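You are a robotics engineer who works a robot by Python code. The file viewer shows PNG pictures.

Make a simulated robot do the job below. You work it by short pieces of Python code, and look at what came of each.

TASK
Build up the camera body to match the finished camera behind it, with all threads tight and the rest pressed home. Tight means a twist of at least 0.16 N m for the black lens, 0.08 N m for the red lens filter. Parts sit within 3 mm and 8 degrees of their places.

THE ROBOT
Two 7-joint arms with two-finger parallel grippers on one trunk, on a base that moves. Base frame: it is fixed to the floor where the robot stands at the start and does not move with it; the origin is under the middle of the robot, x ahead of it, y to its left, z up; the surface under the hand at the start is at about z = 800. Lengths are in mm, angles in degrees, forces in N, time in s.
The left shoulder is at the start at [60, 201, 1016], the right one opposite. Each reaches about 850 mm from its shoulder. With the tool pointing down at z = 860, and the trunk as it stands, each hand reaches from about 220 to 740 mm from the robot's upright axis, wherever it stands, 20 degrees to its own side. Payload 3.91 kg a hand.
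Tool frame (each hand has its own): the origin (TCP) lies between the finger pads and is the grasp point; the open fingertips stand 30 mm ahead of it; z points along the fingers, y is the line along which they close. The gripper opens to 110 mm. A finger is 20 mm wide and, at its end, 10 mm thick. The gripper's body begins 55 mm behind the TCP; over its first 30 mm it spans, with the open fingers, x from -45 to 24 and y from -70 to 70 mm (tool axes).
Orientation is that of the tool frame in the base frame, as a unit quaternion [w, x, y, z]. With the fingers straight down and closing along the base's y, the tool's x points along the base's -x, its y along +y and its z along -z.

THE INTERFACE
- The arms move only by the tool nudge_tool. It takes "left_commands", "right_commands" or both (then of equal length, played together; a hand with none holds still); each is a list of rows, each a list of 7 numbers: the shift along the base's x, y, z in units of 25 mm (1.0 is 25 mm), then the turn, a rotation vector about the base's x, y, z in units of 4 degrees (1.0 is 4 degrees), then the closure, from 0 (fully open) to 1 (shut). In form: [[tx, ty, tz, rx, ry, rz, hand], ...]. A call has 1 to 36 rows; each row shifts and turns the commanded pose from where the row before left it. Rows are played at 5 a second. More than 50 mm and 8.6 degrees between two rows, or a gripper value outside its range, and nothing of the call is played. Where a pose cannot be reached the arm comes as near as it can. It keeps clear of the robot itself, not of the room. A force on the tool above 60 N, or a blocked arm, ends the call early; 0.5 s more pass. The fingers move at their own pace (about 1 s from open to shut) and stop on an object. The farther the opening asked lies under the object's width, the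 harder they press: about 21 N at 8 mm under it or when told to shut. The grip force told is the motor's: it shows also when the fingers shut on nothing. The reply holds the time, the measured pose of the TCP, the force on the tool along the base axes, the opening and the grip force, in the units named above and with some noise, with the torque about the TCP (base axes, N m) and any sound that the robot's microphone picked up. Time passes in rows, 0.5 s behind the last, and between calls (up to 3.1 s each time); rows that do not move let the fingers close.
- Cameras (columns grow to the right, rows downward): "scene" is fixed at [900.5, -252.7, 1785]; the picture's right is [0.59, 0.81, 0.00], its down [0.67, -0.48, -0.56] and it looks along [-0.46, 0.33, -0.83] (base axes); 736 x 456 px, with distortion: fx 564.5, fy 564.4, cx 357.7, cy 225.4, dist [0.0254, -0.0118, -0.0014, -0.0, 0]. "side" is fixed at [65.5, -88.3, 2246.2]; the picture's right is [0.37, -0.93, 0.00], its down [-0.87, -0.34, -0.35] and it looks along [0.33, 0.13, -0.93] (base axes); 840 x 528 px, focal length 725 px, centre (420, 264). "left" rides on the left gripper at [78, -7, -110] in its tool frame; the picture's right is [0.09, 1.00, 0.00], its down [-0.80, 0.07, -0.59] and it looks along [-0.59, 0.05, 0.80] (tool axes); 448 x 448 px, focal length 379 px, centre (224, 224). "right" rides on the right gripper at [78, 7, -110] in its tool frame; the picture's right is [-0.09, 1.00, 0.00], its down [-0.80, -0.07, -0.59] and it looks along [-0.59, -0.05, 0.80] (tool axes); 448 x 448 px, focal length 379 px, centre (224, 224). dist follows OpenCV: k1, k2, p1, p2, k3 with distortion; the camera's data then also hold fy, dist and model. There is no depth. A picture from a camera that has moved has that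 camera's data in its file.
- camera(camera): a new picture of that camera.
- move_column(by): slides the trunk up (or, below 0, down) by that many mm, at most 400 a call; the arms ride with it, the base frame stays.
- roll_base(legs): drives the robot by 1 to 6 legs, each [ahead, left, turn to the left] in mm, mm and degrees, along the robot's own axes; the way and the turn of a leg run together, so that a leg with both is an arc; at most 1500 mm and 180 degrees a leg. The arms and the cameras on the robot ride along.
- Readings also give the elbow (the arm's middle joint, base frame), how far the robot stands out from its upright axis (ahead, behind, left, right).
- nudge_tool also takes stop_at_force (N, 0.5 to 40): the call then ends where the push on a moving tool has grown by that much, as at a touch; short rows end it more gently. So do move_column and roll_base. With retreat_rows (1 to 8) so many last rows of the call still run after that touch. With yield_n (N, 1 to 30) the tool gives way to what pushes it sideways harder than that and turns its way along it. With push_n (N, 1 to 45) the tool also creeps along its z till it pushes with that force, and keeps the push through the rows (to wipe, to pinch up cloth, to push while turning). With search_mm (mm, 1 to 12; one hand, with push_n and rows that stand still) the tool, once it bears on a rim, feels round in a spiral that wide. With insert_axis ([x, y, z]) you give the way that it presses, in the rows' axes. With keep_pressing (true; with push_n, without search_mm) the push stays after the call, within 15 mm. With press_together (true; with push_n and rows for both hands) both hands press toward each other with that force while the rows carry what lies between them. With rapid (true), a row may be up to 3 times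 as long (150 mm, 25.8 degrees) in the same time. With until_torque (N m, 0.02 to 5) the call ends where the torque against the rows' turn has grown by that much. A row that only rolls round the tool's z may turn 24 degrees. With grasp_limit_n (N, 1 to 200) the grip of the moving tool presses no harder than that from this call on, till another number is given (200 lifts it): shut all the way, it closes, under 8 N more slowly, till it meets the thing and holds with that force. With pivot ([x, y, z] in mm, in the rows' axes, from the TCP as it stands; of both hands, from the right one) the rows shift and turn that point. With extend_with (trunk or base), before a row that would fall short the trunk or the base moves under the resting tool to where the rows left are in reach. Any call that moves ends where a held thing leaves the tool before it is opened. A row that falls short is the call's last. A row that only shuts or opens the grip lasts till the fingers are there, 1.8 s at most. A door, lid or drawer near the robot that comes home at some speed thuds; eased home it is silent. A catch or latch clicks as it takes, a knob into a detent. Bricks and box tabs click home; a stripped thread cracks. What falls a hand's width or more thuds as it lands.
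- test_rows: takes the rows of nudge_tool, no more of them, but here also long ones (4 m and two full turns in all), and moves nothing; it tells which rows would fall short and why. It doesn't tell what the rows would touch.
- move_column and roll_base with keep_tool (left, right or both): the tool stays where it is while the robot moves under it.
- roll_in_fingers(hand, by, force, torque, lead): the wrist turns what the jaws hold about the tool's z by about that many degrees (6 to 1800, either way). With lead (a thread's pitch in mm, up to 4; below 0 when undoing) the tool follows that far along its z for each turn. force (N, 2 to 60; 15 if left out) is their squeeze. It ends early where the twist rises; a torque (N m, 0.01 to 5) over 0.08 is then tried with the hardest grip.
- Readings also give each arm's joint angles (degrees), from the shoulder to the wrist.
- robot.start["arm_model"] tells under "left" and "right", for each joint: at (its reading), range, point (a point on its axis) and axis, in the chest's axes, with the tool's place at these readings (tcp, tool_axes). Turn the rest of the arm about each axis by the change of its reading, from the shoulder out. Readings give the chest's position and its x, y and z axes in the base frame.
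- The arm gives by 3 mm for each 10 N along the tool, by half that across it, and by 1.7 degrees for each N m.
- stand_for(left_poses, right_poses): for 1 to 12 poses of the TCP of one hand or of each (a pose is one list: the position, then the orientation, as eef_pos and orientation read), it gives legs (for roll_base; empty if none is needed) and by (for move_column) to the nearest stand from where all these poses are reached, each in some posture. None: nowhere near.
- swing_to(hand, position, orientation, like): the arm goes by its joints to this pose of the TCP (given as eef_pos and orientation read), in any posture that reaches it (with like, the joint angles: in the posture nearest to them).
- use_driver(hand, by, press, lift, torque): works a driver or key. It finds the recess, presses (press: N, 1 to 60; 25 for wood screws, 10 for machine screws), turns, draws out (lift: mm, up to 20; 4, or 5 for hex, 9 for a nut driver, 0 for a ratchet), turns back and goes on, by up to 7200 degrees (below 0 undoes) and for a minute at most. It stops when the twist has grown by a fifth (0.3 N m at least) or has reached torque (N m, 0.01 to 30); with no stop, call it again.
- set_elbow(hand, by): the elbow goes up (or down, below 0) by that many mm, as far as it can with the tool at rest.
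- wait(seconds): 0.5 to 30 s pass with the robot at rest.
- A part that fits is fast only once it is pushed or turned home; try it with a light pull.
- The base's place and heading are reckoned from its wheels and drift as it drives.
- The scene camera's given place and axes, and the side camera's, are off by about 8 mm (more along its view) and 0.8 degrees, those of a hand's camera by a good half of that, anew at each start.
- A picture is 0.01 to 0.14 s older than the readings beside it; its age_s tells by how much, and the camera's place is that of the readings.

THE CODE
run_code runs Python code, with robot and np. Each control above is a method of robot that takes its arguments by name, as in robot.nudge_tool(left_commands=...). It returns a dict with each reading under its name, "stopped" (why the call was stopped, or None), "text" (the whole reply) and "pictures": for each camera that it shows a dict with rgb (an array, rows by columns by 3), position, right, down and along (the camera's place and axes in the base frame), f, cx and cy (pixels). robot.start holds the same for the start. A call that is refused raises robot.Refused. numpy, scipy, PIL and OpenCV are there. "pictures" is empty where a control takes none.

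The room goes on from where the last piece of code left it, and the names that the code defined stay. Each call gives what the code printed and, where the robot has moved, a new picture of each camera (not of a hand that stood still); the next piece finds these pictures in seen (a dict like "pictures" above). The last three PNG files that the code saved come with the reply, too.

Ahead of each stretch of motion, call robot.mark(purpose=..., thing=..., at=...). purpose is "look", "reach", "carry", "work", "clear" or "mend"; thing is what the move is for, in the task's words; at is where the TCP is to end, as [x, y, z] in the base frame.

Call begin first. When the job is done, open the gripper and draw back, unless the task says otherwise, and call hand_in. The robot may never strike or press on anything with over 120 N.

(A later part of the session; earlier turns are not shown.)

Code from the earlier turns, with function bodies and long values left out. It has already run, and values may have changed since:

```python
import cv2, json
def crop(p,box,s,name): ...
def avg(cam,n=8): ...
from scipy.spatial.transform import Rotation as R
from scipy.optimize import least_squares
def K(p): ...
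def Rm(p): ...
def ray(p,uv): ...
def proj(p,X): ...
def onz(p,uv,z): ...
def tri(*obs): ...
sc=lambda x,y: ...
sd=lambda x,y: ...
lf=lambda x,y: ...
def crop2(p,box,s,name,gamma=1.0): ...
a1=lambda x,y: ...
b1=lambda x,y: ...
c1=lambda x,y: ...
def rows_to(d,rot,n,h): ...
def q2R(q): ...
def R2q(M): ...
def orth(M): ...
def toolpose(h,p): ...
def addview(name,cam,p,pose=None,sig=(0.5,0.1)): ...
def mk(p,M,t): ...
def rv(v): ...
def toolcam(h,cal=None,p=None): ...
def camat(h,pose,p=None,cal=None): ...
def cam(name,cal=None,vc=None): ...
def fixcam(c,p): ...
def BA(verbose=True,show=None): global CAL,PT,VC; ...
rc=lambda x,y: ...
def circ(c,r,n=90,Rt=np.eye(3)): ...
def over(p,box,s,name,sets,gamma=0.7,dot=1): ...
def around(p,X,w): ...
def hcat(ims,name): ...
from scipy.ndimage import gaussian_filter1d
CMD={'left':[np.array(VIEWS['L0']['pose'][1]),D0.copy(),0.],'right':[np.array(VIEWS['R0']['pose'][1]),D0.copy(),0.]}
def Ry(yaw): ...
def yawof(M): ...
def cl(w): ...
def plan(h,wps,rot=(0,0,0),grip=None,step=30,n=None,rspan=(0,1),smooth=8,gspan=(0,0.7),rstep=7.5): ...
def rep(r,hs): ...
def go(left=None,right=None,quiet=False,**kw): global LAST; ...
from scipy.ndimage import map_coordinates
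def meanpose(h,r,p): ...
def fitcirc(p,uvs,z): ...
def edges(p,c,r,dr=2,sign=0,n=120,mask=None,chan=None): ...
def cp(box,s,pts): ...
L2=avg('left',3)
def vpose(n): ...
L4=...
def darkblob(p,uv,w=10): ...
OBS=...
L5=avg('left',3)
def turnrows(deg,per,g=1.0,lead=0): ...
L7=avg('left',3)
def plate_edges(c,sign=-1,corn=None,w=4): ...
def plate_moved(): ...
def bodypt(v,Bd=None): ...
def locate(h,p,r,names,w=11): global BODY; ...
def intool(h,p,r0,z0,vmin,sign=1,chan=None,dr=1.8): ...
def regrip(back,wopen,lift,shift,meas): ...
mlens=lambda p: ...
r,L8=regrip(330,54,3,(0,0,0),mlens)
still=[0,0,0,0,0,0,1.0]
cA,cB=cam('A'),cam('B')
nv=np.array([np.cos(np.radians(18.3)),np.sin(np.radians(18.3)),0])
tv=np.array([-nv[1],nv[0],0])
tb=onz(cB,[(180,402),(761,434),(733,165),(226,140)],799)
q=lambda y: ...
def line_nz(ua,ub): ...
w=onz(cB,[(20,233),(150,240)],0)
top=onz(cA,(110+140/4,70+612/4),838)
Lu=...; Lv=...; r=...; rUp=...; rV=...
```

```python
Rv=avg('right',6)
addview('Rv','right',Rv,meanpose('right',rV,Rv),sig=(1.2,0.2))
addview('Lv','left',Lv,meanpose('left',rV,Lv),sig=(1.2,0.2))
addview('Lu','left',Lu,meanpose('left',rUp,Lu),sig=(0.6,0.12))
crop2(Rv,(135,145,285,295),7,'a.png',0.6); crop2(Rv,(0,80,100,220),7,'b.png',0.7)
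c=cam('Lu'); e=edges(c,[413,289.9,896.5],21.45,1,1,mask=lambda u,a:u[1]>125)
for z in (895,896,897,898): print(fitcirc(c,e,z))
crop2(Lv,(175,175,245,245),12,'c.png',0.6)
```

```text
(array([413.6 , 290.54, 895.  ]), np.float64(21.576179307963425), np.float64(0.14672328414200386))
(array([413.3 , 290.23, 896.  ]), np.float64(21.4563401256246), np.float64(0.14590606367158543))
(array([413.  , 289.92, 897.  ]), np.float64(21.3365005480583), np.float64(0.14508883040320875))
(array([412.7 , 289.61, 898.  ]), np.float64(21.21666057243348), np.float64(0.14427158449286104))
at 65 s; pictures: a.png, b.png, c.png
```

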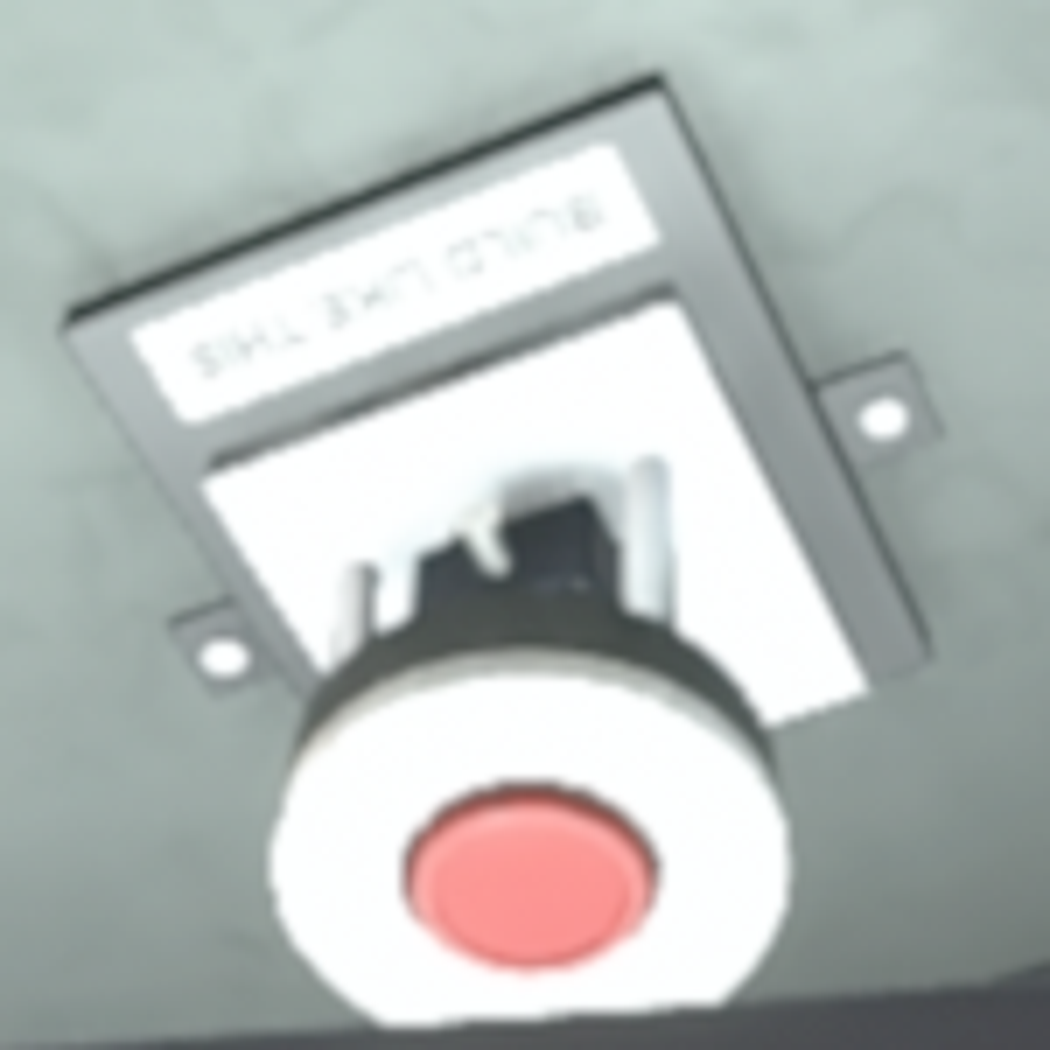

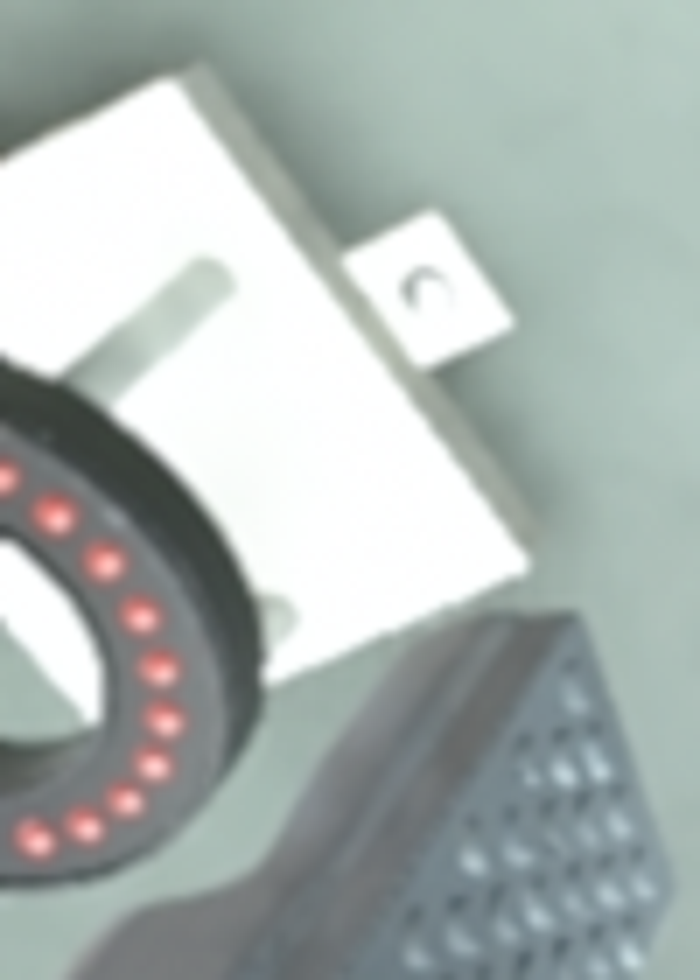

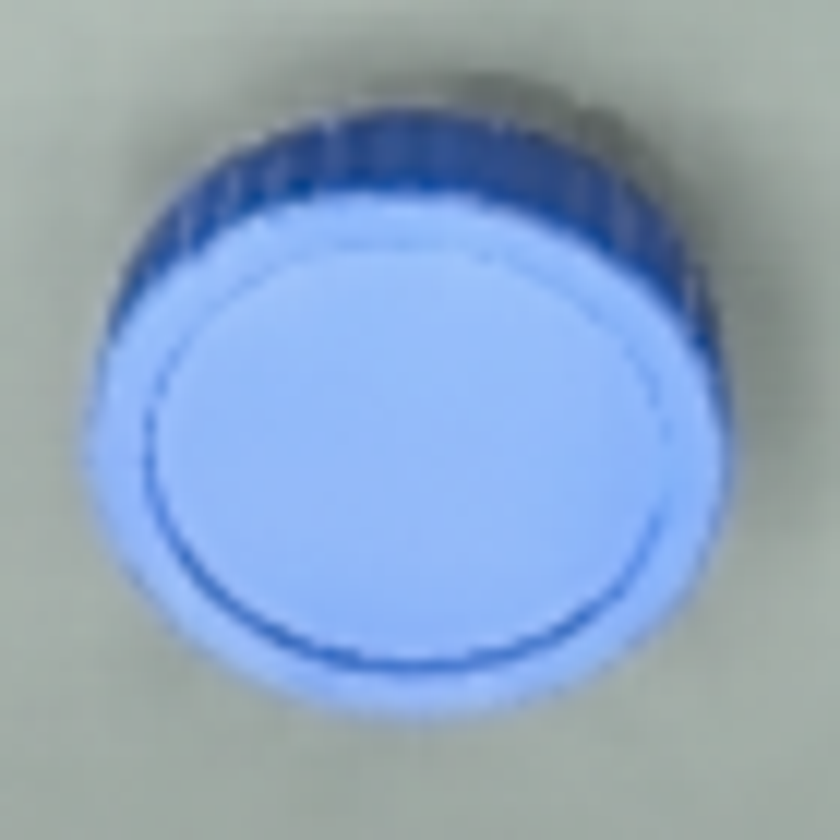

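```python
for k,uv in {'m_nearR':(58,335),'m_nearL':(667,90),'m_labR':(127,331),'m_labL':(612,141),'m_plR':(199,486),'m_tabR':(224,658)}.items(): OBS.append(('Rv',k,cp((135,145),7,uv),0.5))
for k,uv in {'r_nearL':(172,75),'r_tabL':(428,292)}.items(): OBS.append(('Rv',k,cp((0,80),7,uv),0.6))
c=cam('Rv')
cc,rr,er=fitcirc(c,cp((135,145),7,[(270,865),(790,865),(530,670),(330,985),(750,970),(350,725),(700,715)]),912); print(cc,rr,er); OBS.append(('Rv','m_diff',proj(c,cc)[0],0.4))
cc,rr,er=fitcirc(c,cp((135,145),7,[(410,880),(651,880),(530,796),(530,972)]),918); print(cc,rr,er); OBS.append(('Rv','m_red',proj(c,cc)[0],0.4))
c=cam('Lv'); cc,rr,er=fitcirc(c,cp((175,175),12,[(90,450),(730,470),(400,193),(415,713)]),814); print(cc,rr,er); OBS.append(('Lv','blue',proj(c,cc)[0],0.4))
BA(show=['m_','blue','red','ring','diff','r_'])
CMD['left'][0]=vpose('Lv')[1]; CMD['left'][1]=vpose('Lv')[0]; CMD['right'][0]=vpose('Rv')[1]
def rotto(h,M): return np.degrees(R.from_matrix(M@CMD[h][1].T).as_rotvec())
rows=plan('left',[(610,545,900),(620,562,868)],rotto('left',Ry(60)),cl(72),step=36)
print(robot.test_rows(left_commands=rows)['text'])
r=go(left=rows); Lf1=avg('left',3); rf1=r
crop2(Lf1,(150,70,310,230),6,'a.png',0.7)
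```

```text
[726.63  11.92 912.  ] 50.639224221446824 0.15720743932902792
[724.24  12.42 918.  ] 23.07659352450786 0.1094249844267754
[575.35 379.03 814.  ] 22.491445738734324 0.08195275995572082
cost 30.650090591812898 n 291 ex [-0.24  1.14 -0.24]
scene [ 1.7   5.4  -2.52  0.18  0.44  0.04] [4.29 3.23 3.28 0.19 0.18 0.17]
side [ 0.29  6.82  1.03 -0.16  0.11 -0.03] [4.86 4.95 4.   0.19 0.19 0.13]
left [-0.59 -1.24 -0.09  0.31  0.33  0.26] [0.8  0.51 0.9  0.2  0.16 0.1 ]
right [-2.87  0.65  2.83 -0.47  0.39 -0.3 ] [0.69 0.58 0.88 0.19 0.18 0.11]
L0 [ 0.1   0.08  0.31 -0.   -0.04  0.03]
R0 [-0.07 -0.01 -0.1   0.    0.03 -0.03]
L1 [ 0.31 -0.23 -0.09 -0.01 -0.   -0.01]
L2 [-0.56  0.44  0.21  0.    0.   -0.  ]
L4 [-0.16  0.27 -0.03  0.03  0.    0.02]
Rv [ 0.28 -1.02 -0.37 -0.11  0.03  0.04]
Lv [-0.08 -0.95 -0.45 -0.08  0.03 -0.04]
blue [575.96 378.37 811.85] [0.92 0.78 1.64]
diff [733.6  327.36 808.42] [1.24 1.35 2.32]
m_diff [726.14  10.77 912.42] [1.47 1.11 1.62]
m_labL [623.1   36.12 809.25] [1.19 0.97 1.43]
m_labR [657.72 -70.36 809.25] [1.41 1.18 1.43]
m_legR [717.56 -29.28 821.28] [1.51 1.32 2.35]
m_nearL [612.51  47.25 809.21] [1.15 0.96 1.43]
m_nearR [657.18 -85.28 809.21] [1.43 1.21 1.43]
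m_plR [690.33 -59.74 821.01] [1.47 1.19 1.63]
m_red [724.94  11.12 917.34] [1.47 1.1  1.62]
m_tabR [750.98 -67.37 803.91] [1.6  1.33 1.68]
r_legF [ 600.45 -221.42  811.3 ] [1.62 1.51 2.33]
r_legL [ 532.15 -206.97  811.61] [1.51 1.46 2.27]
r_nearL [ 495.02 -199.53  813.29] [1.58 1.73 2.6 ]
r_nearR [ 528.68 -299.49  812.18] [1.68 1.68 2.41]
r_tabL [ 541.81 -172.51  803.25] [1.4  1.34 1.68]
red [619.32 560.74 812.88] [1.18 1.64 2.5 ]
ring [ 562.48 -233.87  893.44] [1.59 1.51 2.28]
large: []
every row is in reach
t 67.6 stopped None
  left [620.6, 561.1, 866.3] cmd [620. 562. 868.] yaw 60.2 z [0.04 0.16] F [-0.2, -0.4, -0.4] T [0.01, -0.02, 0.01] w 72.4 0.0 q [29.7, 56.8, -9.6, 50.9, -9.8, 61.2, 29.9]
   left joints allow a turn about the tool's z of : [220.0, -160.0]
at 68 s; pictures: scene, left, side, a.png
```

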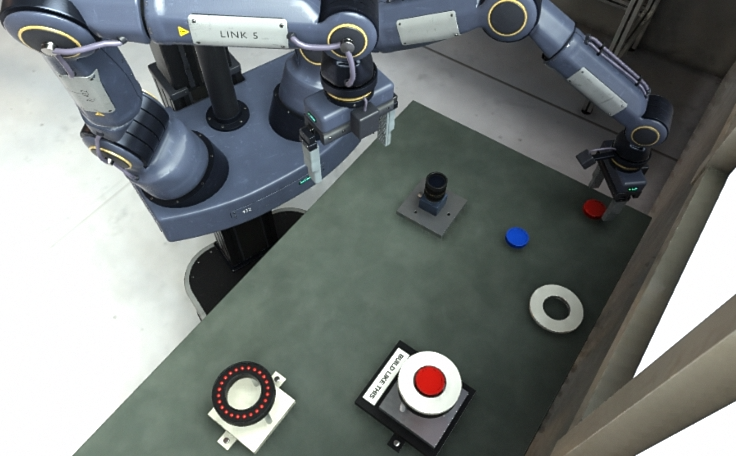

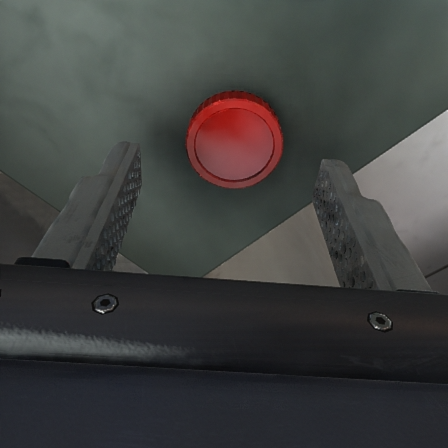

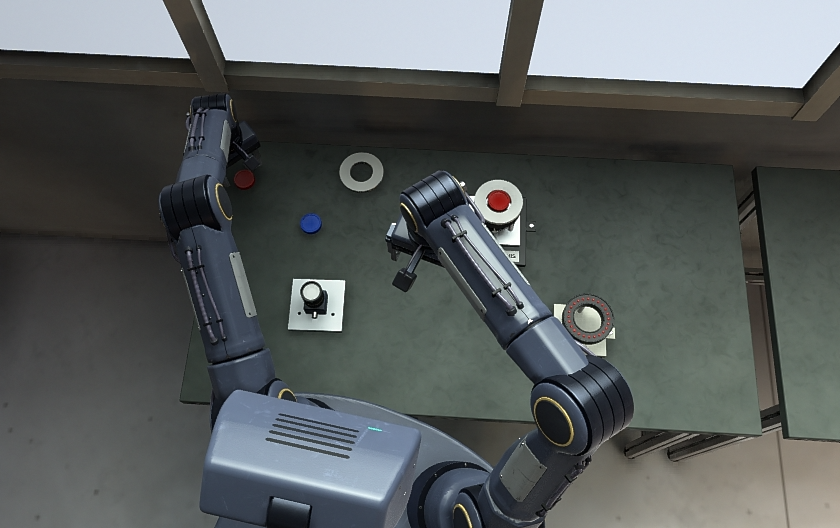

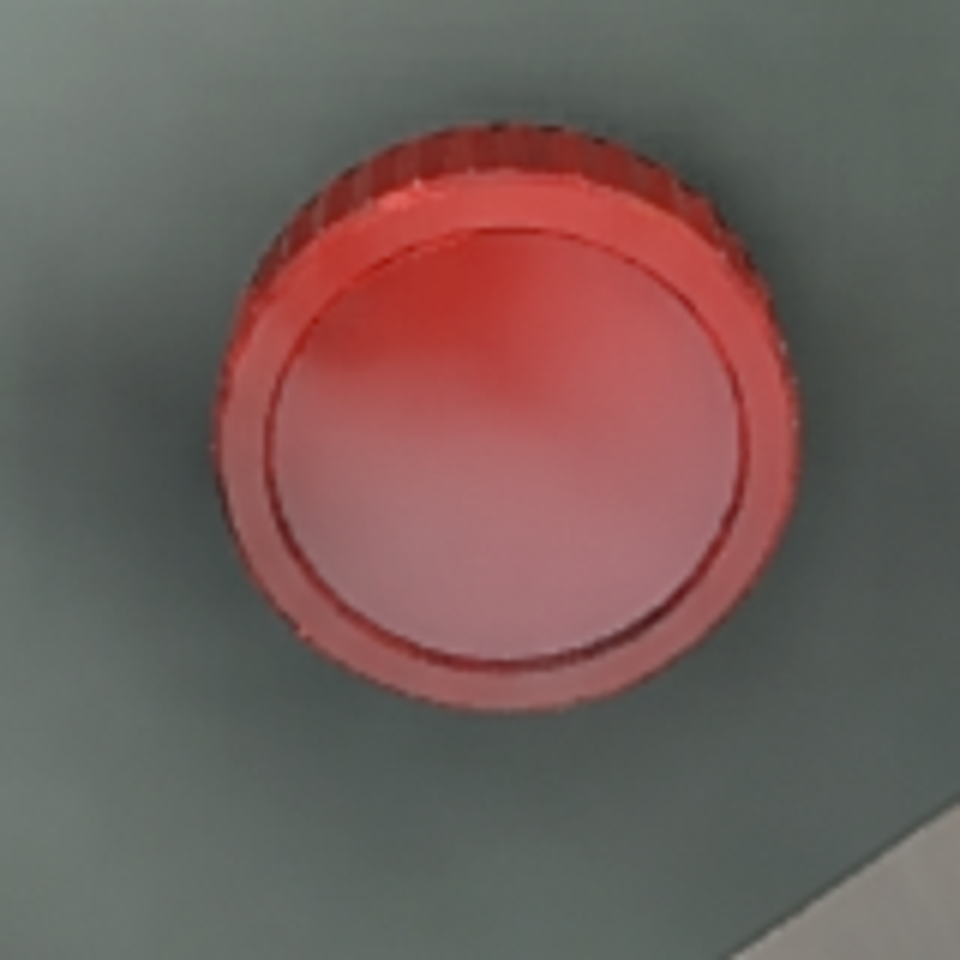

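```python
addview('Lf1','left',Lf1,meanpose('left',rf1,Lf1),sig=(1.2,0.15))
c=cam('Lf1')
def ridge(p,c,r,dr=1,n=120,chan=(1,1,1)):
    g=p['rgb'].astype(float)@np.array(chan,float); out=[]; rs=np.linspace(r-dr,r+dr,61)
    for a in np.linspace(0,2*np.pi,n,endpoint=False):
        uv=proj(p,np.array(c)+np.c_[rs*np.cos(a),rs*np.sin(a),0*rs]); pxs=np.linalg.norm(uv[-1]-uv[0])/60
        v=map_coordinates(g,[uv[:,1]-.5,uv[:,0]-.5],order=1); v=v-np.linspace(v[0],v[-1],61); d=gaussian_filter1d(v,0.5/pxs,mode='nearest'); out.append(uv[np.argmin(d)])
    return np.array(out)
cc,rr,er=fitcirc(c,cp((150,70),6,[(268,450),(745,450),(505,228),(505,666)]),813)
eg1=ridge(c,cc,rr); 
for z in (812,813,814): print(fitcirc(c,eg1,z))
cc,rg,er=fitcirc(c,eg1,813)
eo1=edges(c,cc,23,1,-1,mask=lambda u,a:u[1]>135,chan=(1,-1,0)); print(fitcirc(c,eo1,813))
cc2,ro,_=fitcirc(c,eo1,813)
over(c,(150,70,310,230),6,'a.png',[circ(cc,rg),circ(cc2,ro),circ(cc2-[0,0,10],ro)],0.7,2)
print(vpose('Lf1')[1])
CMD['left'][0]=vpose('Lf1')[1].copy()
r=go(left=plan('left',[(cc2[0],cc2[1],850),(cc2[0],cc2[1],834)],grip=cl(60),step=10,smooth=4)); Lf2=avg('left',3); rf2=r
crop2(Lf2,(130,90,330,250),5,'b.png',0.7)
```

```text
(array([618.6 , 561.78, 812.  ]), np.float64(18.4722725714674), np.float64(0.056782576159919884))
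(array([618.42, 561.34, 813.  ]), np.float64(18.35943620642864), np.float64(0.056425998559543444))
(array([618.24, 560.9 , 814.  ]), np.float64(18.246599830040644), np.float64(0.056069367639658196))
(array([618.42, 561.4 , 813.  ]), np.float64(22.661580354130866), np.float64(0.06598897385566715))
[620.7  561.11 865.93]
t 69.5 stopped None
  left [617.9, 562.5, 837.6] cmd [618.42 561.4  834.  ] yaw 60.3 z [0. 0.] F [0.3, -0.4, 0.1] T [-0.03, 0.02, 0.02] w 61.4 0.1 q [30.8, 59.7, -9.6, 50.6, -9.6, 58.6, 29.5]
   left joints allow a turn about the tool's z of : [220.0, -160.0]
at 70 s; pictures: scene, left, side, a.png, b.png
```

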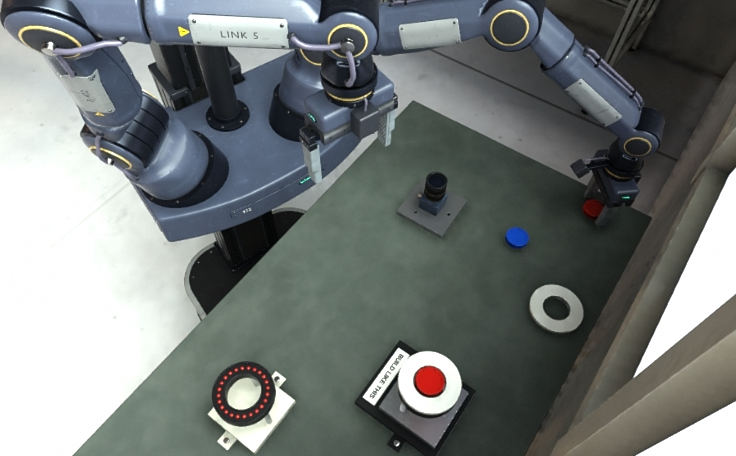

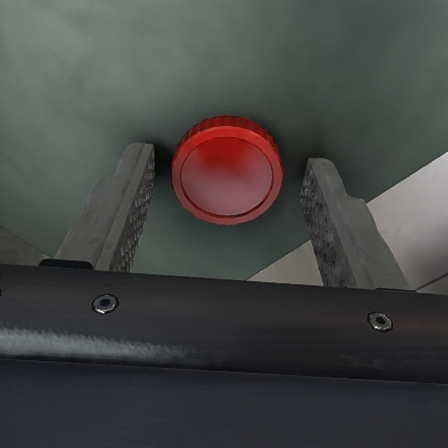

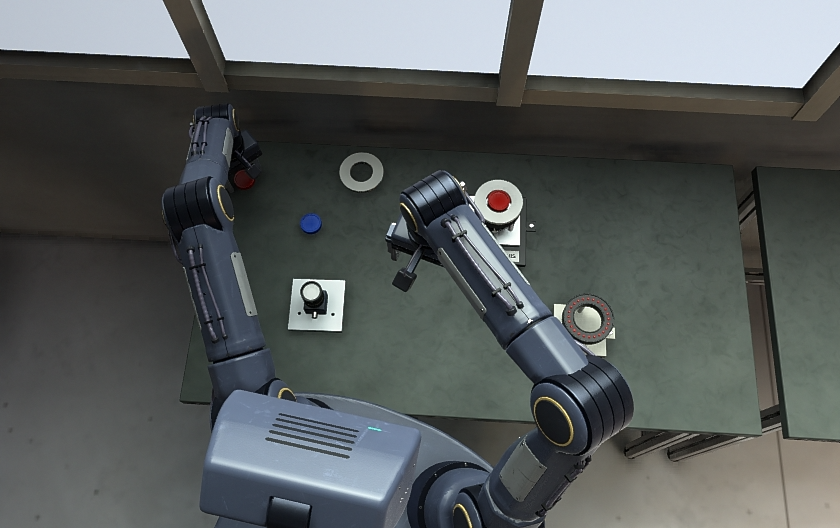

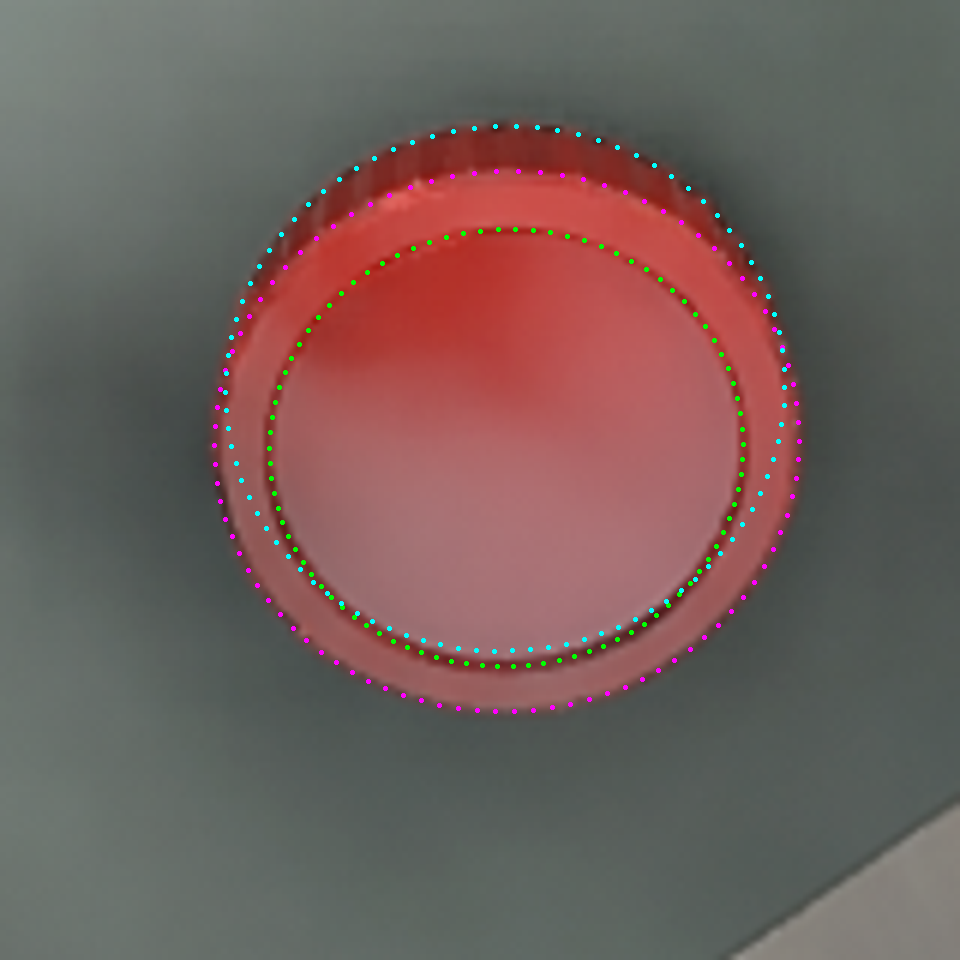

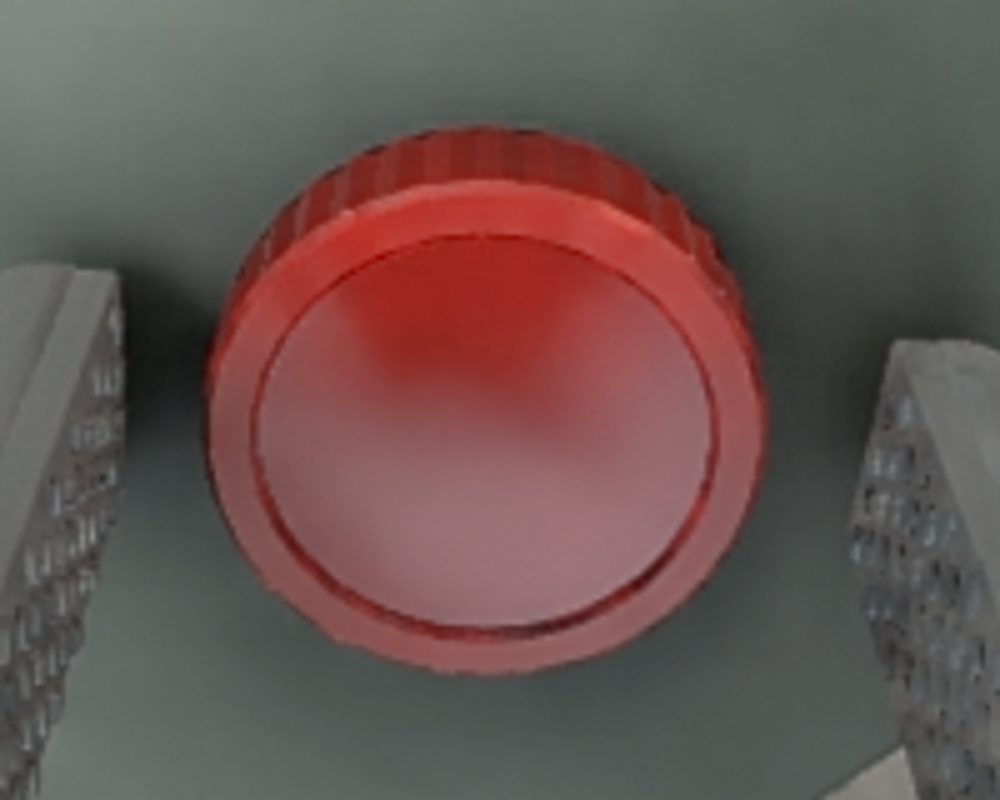

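```python
def mfil(p,z0=22,r0=18.36):
    c=toolcam('left',p=p); a=p['rgb'].astype(int); m=((a[...,0]-a[...,1])>22).astype(np.uint8); m[275:]=0; m[:,:150]=0; m[:,310:]=0
    m=cv2.morphologyEx(m,cv2.MORPH_OPEN,np.ones((3,3),np.uint8))
    cn=max(cv2.findContours(m,cv2.RETR_EXTERNAL,cv2.CHAIN_APPROX_NONE)[0],key=len)[:,0]+0.5
    e=cn[cn[:,1]>cn[:,1].mean()+3]; ro=22.66
    f=least_squares(lambda v:np.hypot(*(onz(c,e,v[2])[:,:2]-v[:2]).T)-ro,[0,0,z0],loss='soft_l1',f_scale=0.1); cc=f.x
    for d in (1.5,0.8):
        e=ridge(c,cc,r0,d); f=least_squares(lambda v:np.hypot(*(onz(c,e,v[2])[:,:2]-v[:2]).T)-r0,cc,loss='soft_l1',f_scale=0.1); cc=f.x
    return cc,np.median(np.abs(f.fun))
print(mfil(Lf1,50),mfil(Lf2),toolpose('left',Lf2)[1])
```

```text
(array([ 1.12,  2.1 , 52.99]), np.float64(0.049753747418170846)) (array([ 0.75, -1.33, 22.67]), np.float64(0.0793599728667882)) [617.1  562.67 836.18]
at 70 s; pictures: none, as the robot has not moved
```

```python
cc,_=mfil(Lf2); d=CMD['left'][1]@np.array([cc[0],cc[1],2.0])
CMD['left'][0]=meanpose('left',rf2,Lf2)[1]
r=go(left=[[*(d/25),0,0,0,cl(60)],still]); Lf3=avg('left',3); print(mfil(Lf3)); rf3=r
if 41<r['left_gripper_width']<47:
    CMD['left'][0]=meanpose('left',r,Lf3)[1]
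    robot.mark(purpose='carry',thing='red lens filter',at=[413,290,930])
    r=go(left=plan('left',[(616,559,875),(500,410,955),(420,300,958),(413,290.5,946)],rotto('left',Ry(145)),rspan=(0.08,1),step=38,rstep=8.3,smooth=12))
    Lf4=avg('left',3); rf4=r; print(mfil(Lf4)); locate('left',Lf4,r,['hR','hL','hF'])
    crop2(Lf4,(80,20,380,260),4,'a.png',0.7)
```

```text
t 70.9 stopped None
  left [619.3, 561.9, 835.6] cmd [618.28 561.27 834.89] yaw 60.2 z [-0.07  0.36] F [-0.4, 0.2, 1.4] T [-0.04, -0.01, 0.02] w 43.6 21.1 q [30.6, 60.0, -9.7, 50.5, -9.7, 58.4, 29.8]
   left joints allow a turn about the tool's z of : [220.0, -160.0]
(array([-4.44,  0.43, 27.38]), np.float64(0.2183044250899968))
t 74.6 stopped None
  left [415.0, 290.7, 945.2] cmd [413.  290.5 946. ] yaw 145.0 z [-0.22  0.07] F [0.3, 0.3, 0.0] T [0.02, 0.01, -0.02] w 43.6 20.9 q [-24.9, 20.4, -38.4, 127.1, -13.2, 33.5, 144.5]
   left joints allow a turn about the tool's z of : [350.0, -80.0]
(array([-0.67,  0.04, 23.45]), np.float64(0.10340896379331355))
body [413.64 290.71   1.38  -0.42] pose [414.62 290.14 944.82] body-TCP [  -0.98    0.57 -134.71] in tool [ -0.59  -0.05 134.71]
at 75 s; pictures: scene, left, side, a.png
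```

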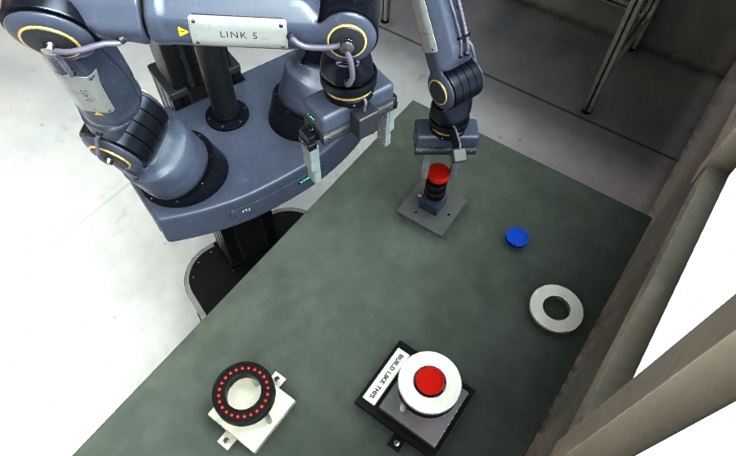

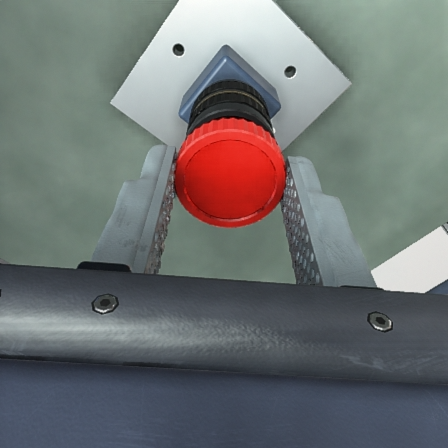

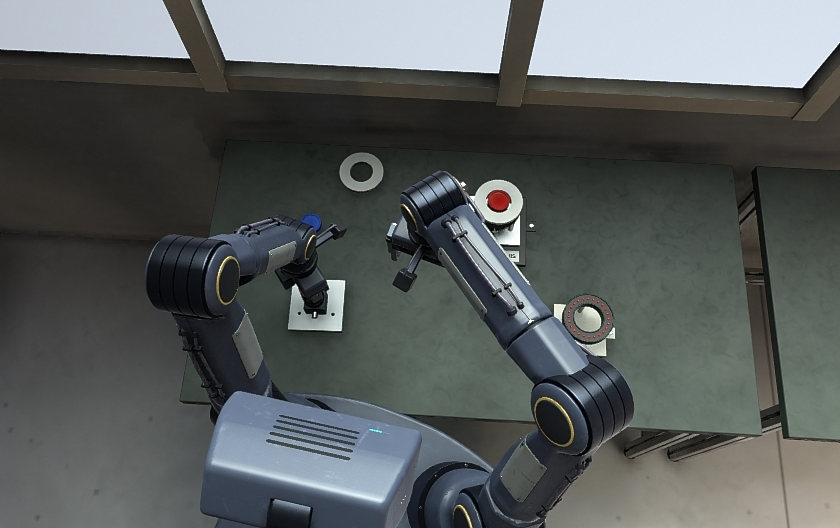

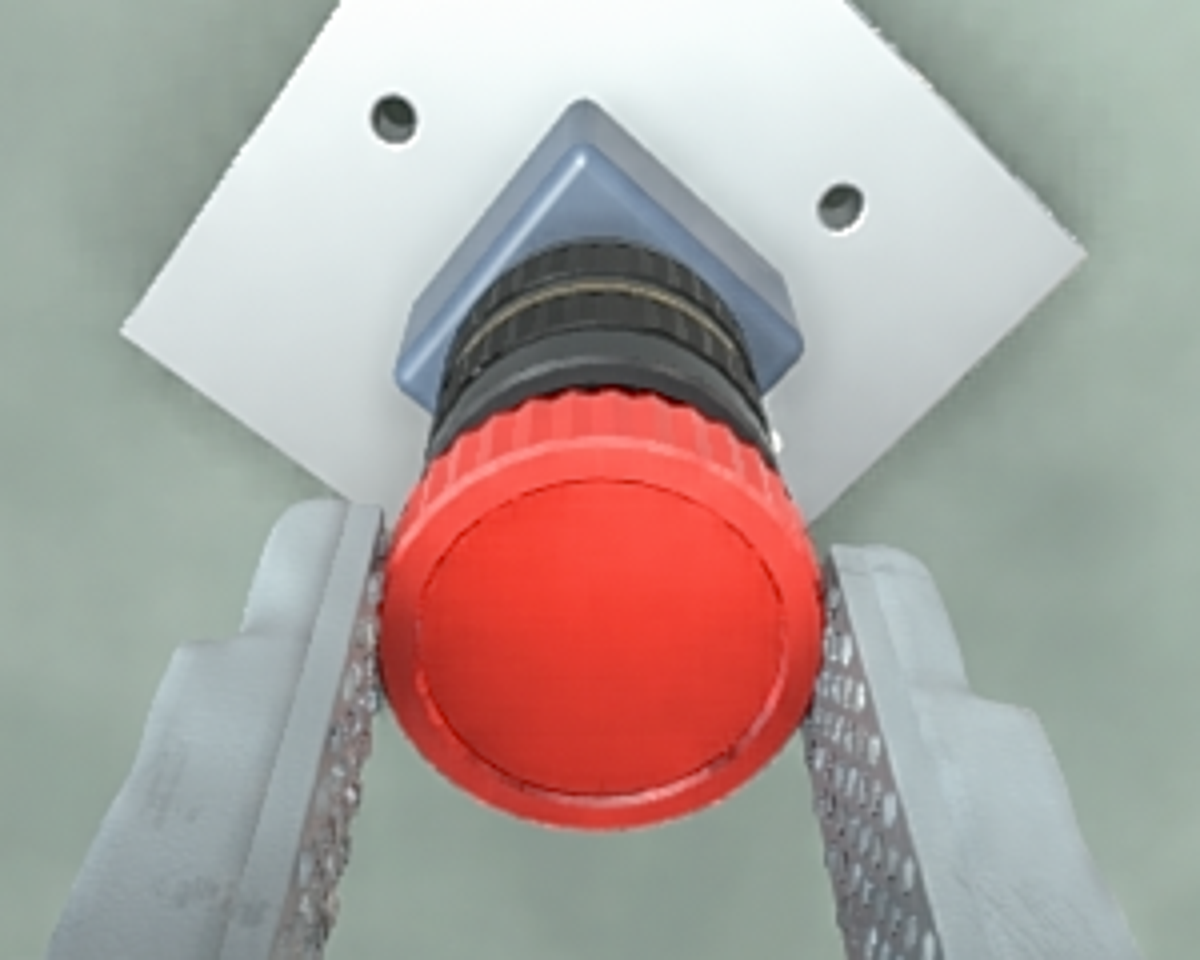

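```python
def mfil(p,z0=22):
    return intool('left',p,22.66,z0,170,sign=-1,chan=(1,-1,0),dr=3.5)
for p in (Lf2,Lf3,Lf4): print(mfil(p))
cc,_=mfil(Lf4); c=toolcam('left',p=Lf4)
over(c,(160,70,300,235),7,'a.png',[circ(cc,22.66),circ(cc+[0,0,10],22.66),circ([-0.59,-0.05,134.7-86],21.45),circ([-0.59,-0.05,134.7-86+42],21.45)],0.6,1.5)
```

```text
(array([-0.13, -1.13, 23.86]), np.float64(0.06020439388413834))
(array([-2.22,  0.27, 24.37]), np.float64(0.07696206428989427))
(array([-1.75,  0.17, 24.11]), np.float64(0.05267089242994416))
at 75 s; pictures: a.png
```

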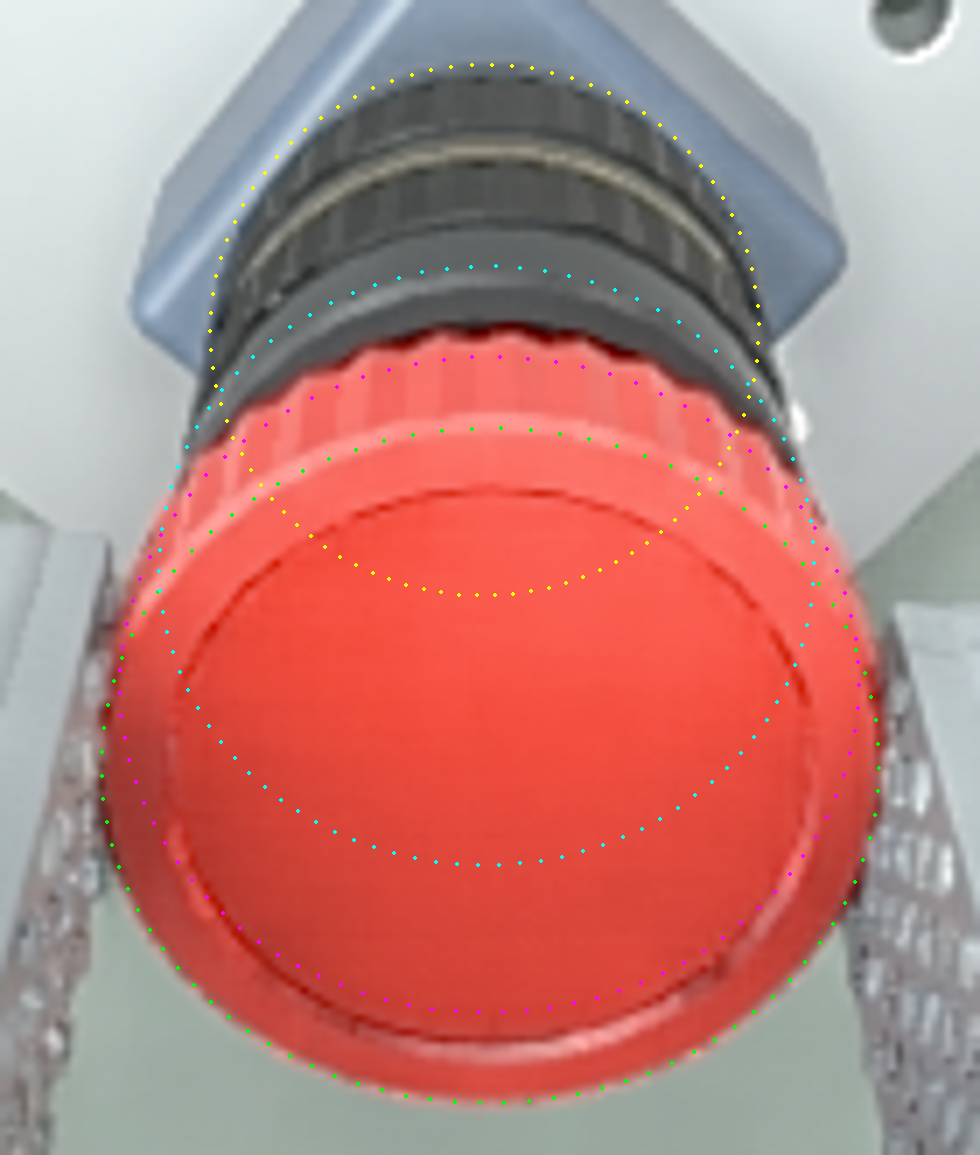

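```python
CMD['left'][0]=meanpose('left',rf4,Lf4)[1]
r=go(left=plan('left',[CMD['left'][0]+[0,0,-17]],step=2.5),stop_at_force=3.5)
Lf5=avg('left',3); print(mfil(Lf5)); locate('left',Lf5,r,['hR','hL','hF'])
crop2(Lf5,(160,70,300,235),5,'a.png',0.6)
```

```text
t 76.8 stopped stopped in row 8 (left hand): the force on the tool changed by as much as was asked; the commanded pose now lies on the row's line, as far along as the tool got
  left [413.4, 289.6, 932.4] cmd [414.62 290.14 927.82] yaw 145.0 z [-0.22  0.07] F [-0.7, 1.0, -0.3] T [-0.01, -0.01, 0.02] w 43.6 21.3 q [-22.9, 22.8, -37.6, 127.6, -11.9, 30.3, 143.2]
   left joints allow a turn about the tool's z of : [350.0, -80.0]
   stopped in row 8 (left hand) : the force on the tool changed by as much as was asked; the commanded pose now lies on the row's line, as far along as the tool got
(array([-2.  ,  0.11, 23.74]), np.float64(0.046707514149723295))
body [414.04 289.46   1.39   0.4 ] pose [413.85 289.21 931.87] body-TCP [   0.19    0.25 -120.94] in tool [  0.49  -0.51 120.94]
at 77 s; pictures: scene, left, side, a.png
```

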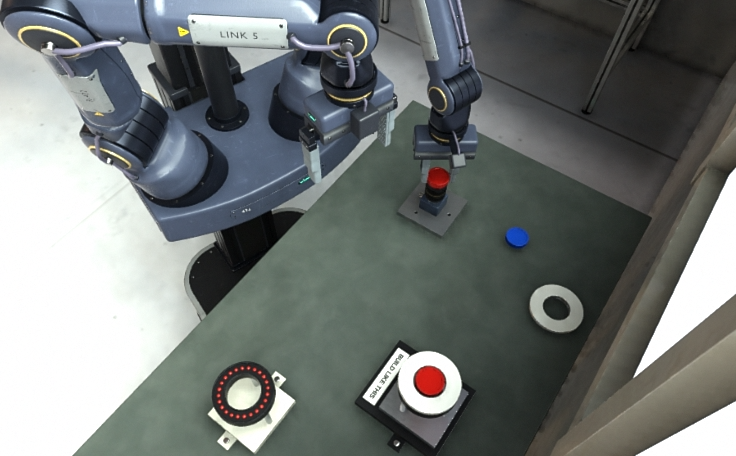

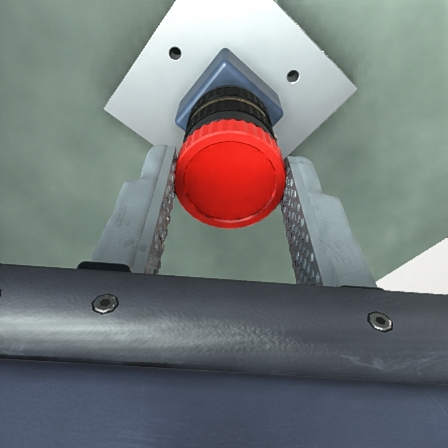

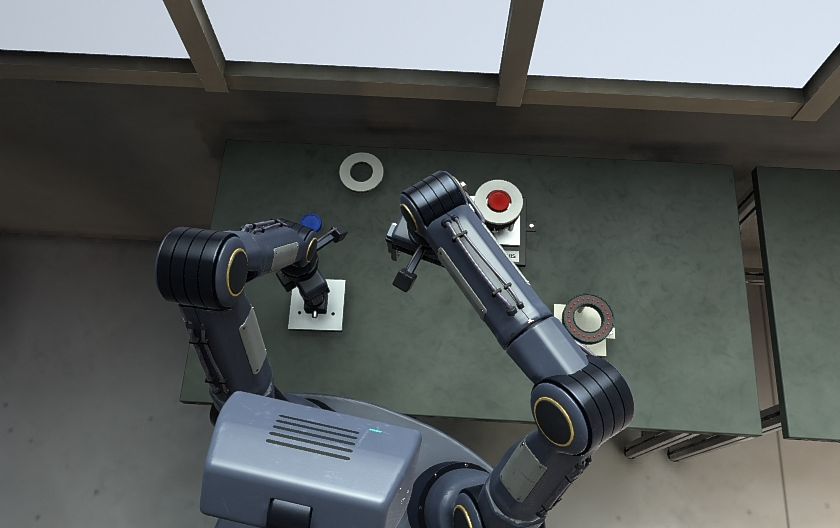

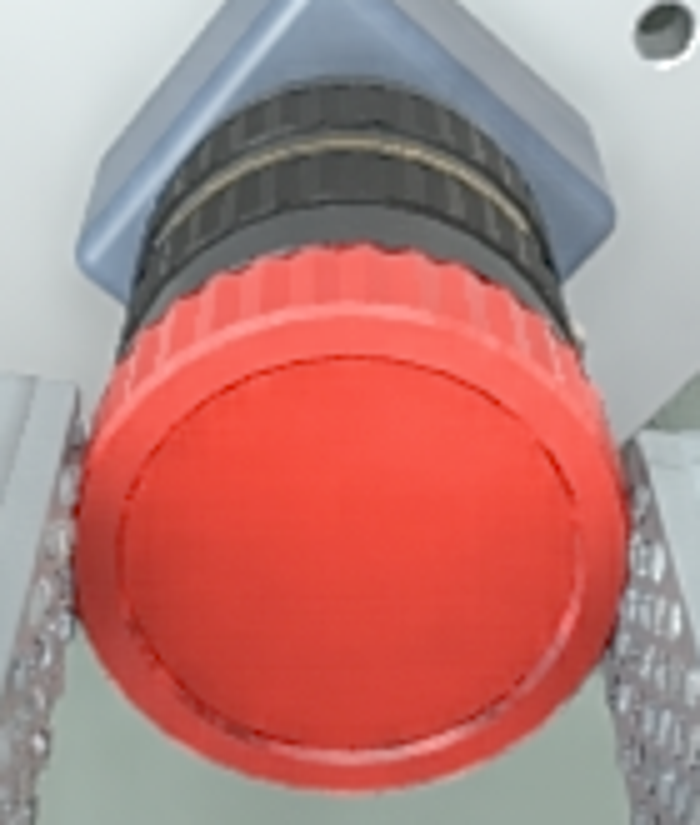

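```python
robot.mark(purpose='work',thing='red lens filter',at=[414,289.5,930])
d=CMD['left'][1]@np.array([0.5,-0.3,0])
r=go(left=[[d[0]/25,d[1]/25,0,0,0,0,1.0],still]+turnrows(-140,14),push_n=5,until_torque=0.08)
Lf6=avg('left',3); print(mfil(Lf6)); locate('left',Lf6,r,['hR','hL','hF'])
crop2(Lf6,(160,70,300,235),5,'a.png',0.6)
```

```text
t 79.7 stopped None
  left [413.7, 289.5, 932.1] cmd [415.2  290.1  927.82] yaw 4.8 z [0.11 0.12] F [-1.6, 0.5, 5.7] T [0.01, 0.0, 0.0] w 43.6 20.7 q [3.9, 19.0, -6.2, 127.8, -33.1, 34.2, 23.0]
   left joints allow a turn about the tool's z of : [210.0, -220.0]
(array([-2.26,  0.16, 23.58]), np.float64(0.07849405897102812))
body [414.31 288.88   0.96  -0.07] pose [414.26 288.98 931.25] body-TCP [   0.05   -0.1  -120.79] in tool [  0.15  -0.37 120.79]
at 80 s; pictures: scene, left, side, a.png
```

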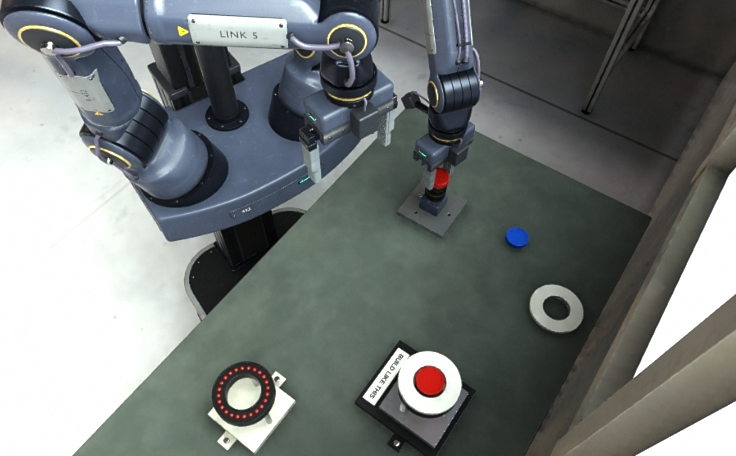

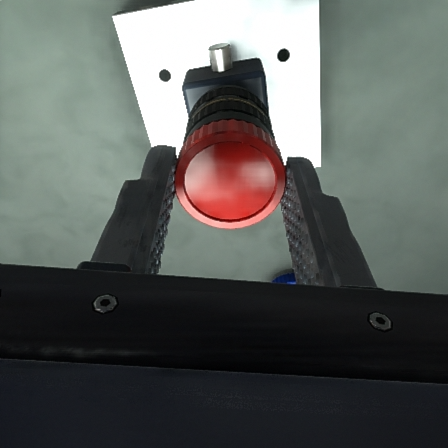

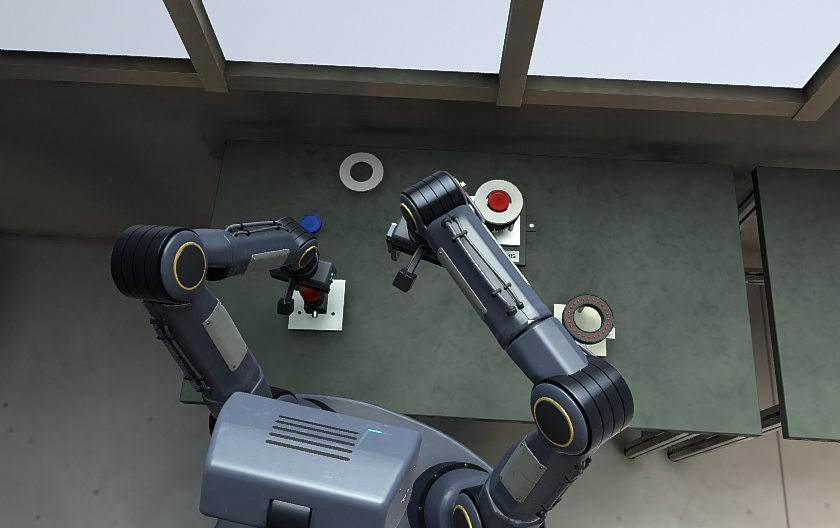

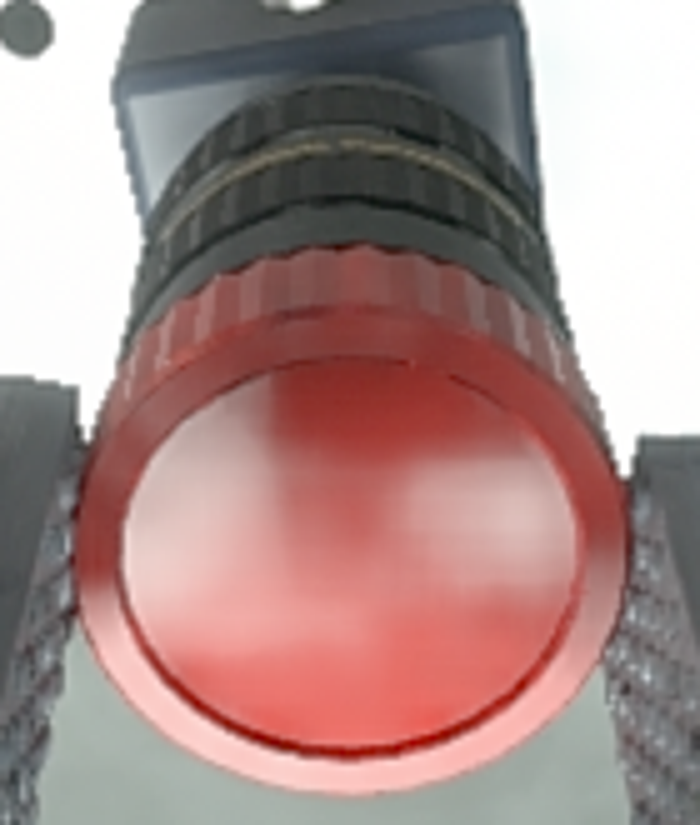

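```python
for nme,p,z0 in (('Lf1',Lf1,53),('Lf2',Lf2,23),('Lf3',Lf3,23),('Lf4',Lf4,23),('Lf5',Lf5,23),('Lf6',Lf6,23)):
    c=toolcam('left',p=p); cc=np.array([1.1,2.1,53]) if z0>30 else mfil(p)[0]+[0.5,0,0]
    e=ridge(c,cc,18.36,1.0); g=fitcirc(c,e,z0)
    e2=edges(c,g[0],22.66,1,-1,mask=lambda u,a:110<a<250,chan=(1,-1,0)); X=onz(c,e2,z0); far=np.median(np.hypot(*(X[:,:2]-g[0][:2]).T))
    e2=edges(c,g[0],22.66,1,-1,mask=lambda u,a:85<a<110 or 250<a<275,chan=(1,-1,0)); X=onz(c,e2,z0); side=np.mean(np.hypot(*(X[:,:2]-g[0][:2]).T))
    print(nme,g,far,side)
# yellow ring of the lens as a gauge
def yring(p,c0):
    c=toolcam('left',p=p); g=p['rgb'].astype(float)@np.array([1,0.5,-1.]); out=[]; rs=np.linspace(19.5,23.5,61)
    for a in np.radians(np.linspace(-55,55,40)):
        uv=proj(c,np.array(c0)+np.c_[rs*np.cos(a),rs*np.sin(a),0*rs]); v=gaussian_filter1d(map_coordinates(g,[uv[:,1]-.5,uv[:,0]-.5],order=1),4); out.append(uv[np.argmax(v)])
    return c,np.array(out)
for p in (L2,L4,L5,L7,L8):
    top=mlens(p)[0]; c,e=yring(p,top+[0,0,26]); f=least_squares(lambda v:np.hypot(*(onz(c,e,top[2]+v[0])[:,:2]-top[:2]).T)-21.45,[26],loss='soft_l1',f_scale=.1); print(top,f.x)
for p,zb in ((Lf4,134.7),(Lf5,121.1),(Lf6,120.8)):
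    z=zb-86+26; c,e=yring(p,[0,0,z]); f=least_squares(lambda v:np.hypot(*(onz(c,e,z)[:,:2]-v).T)-21.45,[0,0],loss='soft_l1',f_scale=.1); print(f.x)
c=toolcam('left',p=Lf6)
over(c,(160,70,300,235),7,'a.png',[circ([-1,0.1,23],22.66),circ([-1,0.1,23],18.36),circ([-1,0.1,33],22.66),circ([0,-.3,120.8-86+26],21.45)],0.6,1.5)
```

```text
Lf1 (array([ 1.1,  2.1, 53. ]), np.float64(18.352180560864024), np.float64(0.06667090140818033)) 22.62666666666668 22.63500000000002
Lf2 (array([ 0.62, -1.3 , 23.  ]), np.float64(18.35449058207108), np.float64(0.12119102775519686)) 22.726666666666674 22.514166666666686
Lf3 (array([-0.68,  0.13, 23.  ]), np.float64(18.557277379105642), np.float64(0.13891599132192844)) 22.960000000000033 22.470416666666686
Lf4 (array([-0.41,  0.04, 23.  ]), np.float64(18.280309383343113), np.float64(0.107579543416632)) 22.993333333333332 22.505833333333353
Lf5 (array([-0.97, -0.11, 23.  ]), np.float64(18.27572866784205), np.float64(0.12099058259164863)) 22.960000000000008 22.54750000000002
Lf6 (array([-1.2 ,  0.05, 23.  ]), np.float64(18.63474616064645), np.float64(0.10100916649103375)) 23.060000000000016 22.56625000000002
[-0.56  0.32  0.6 ] [23.71]
[-0.77 -0.06  0.68] [23.62]
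[-0.59 -0.07  0.98] [23.58]
[-0.77 -0.04  1.14] [23.88]
[ 1.05 -0.08 -2.13] [23.43]
[-1.9   0.38]
[-0.76 -0.12]
[-0.74 -0.03]
at 80 s; pictures: a.png
```

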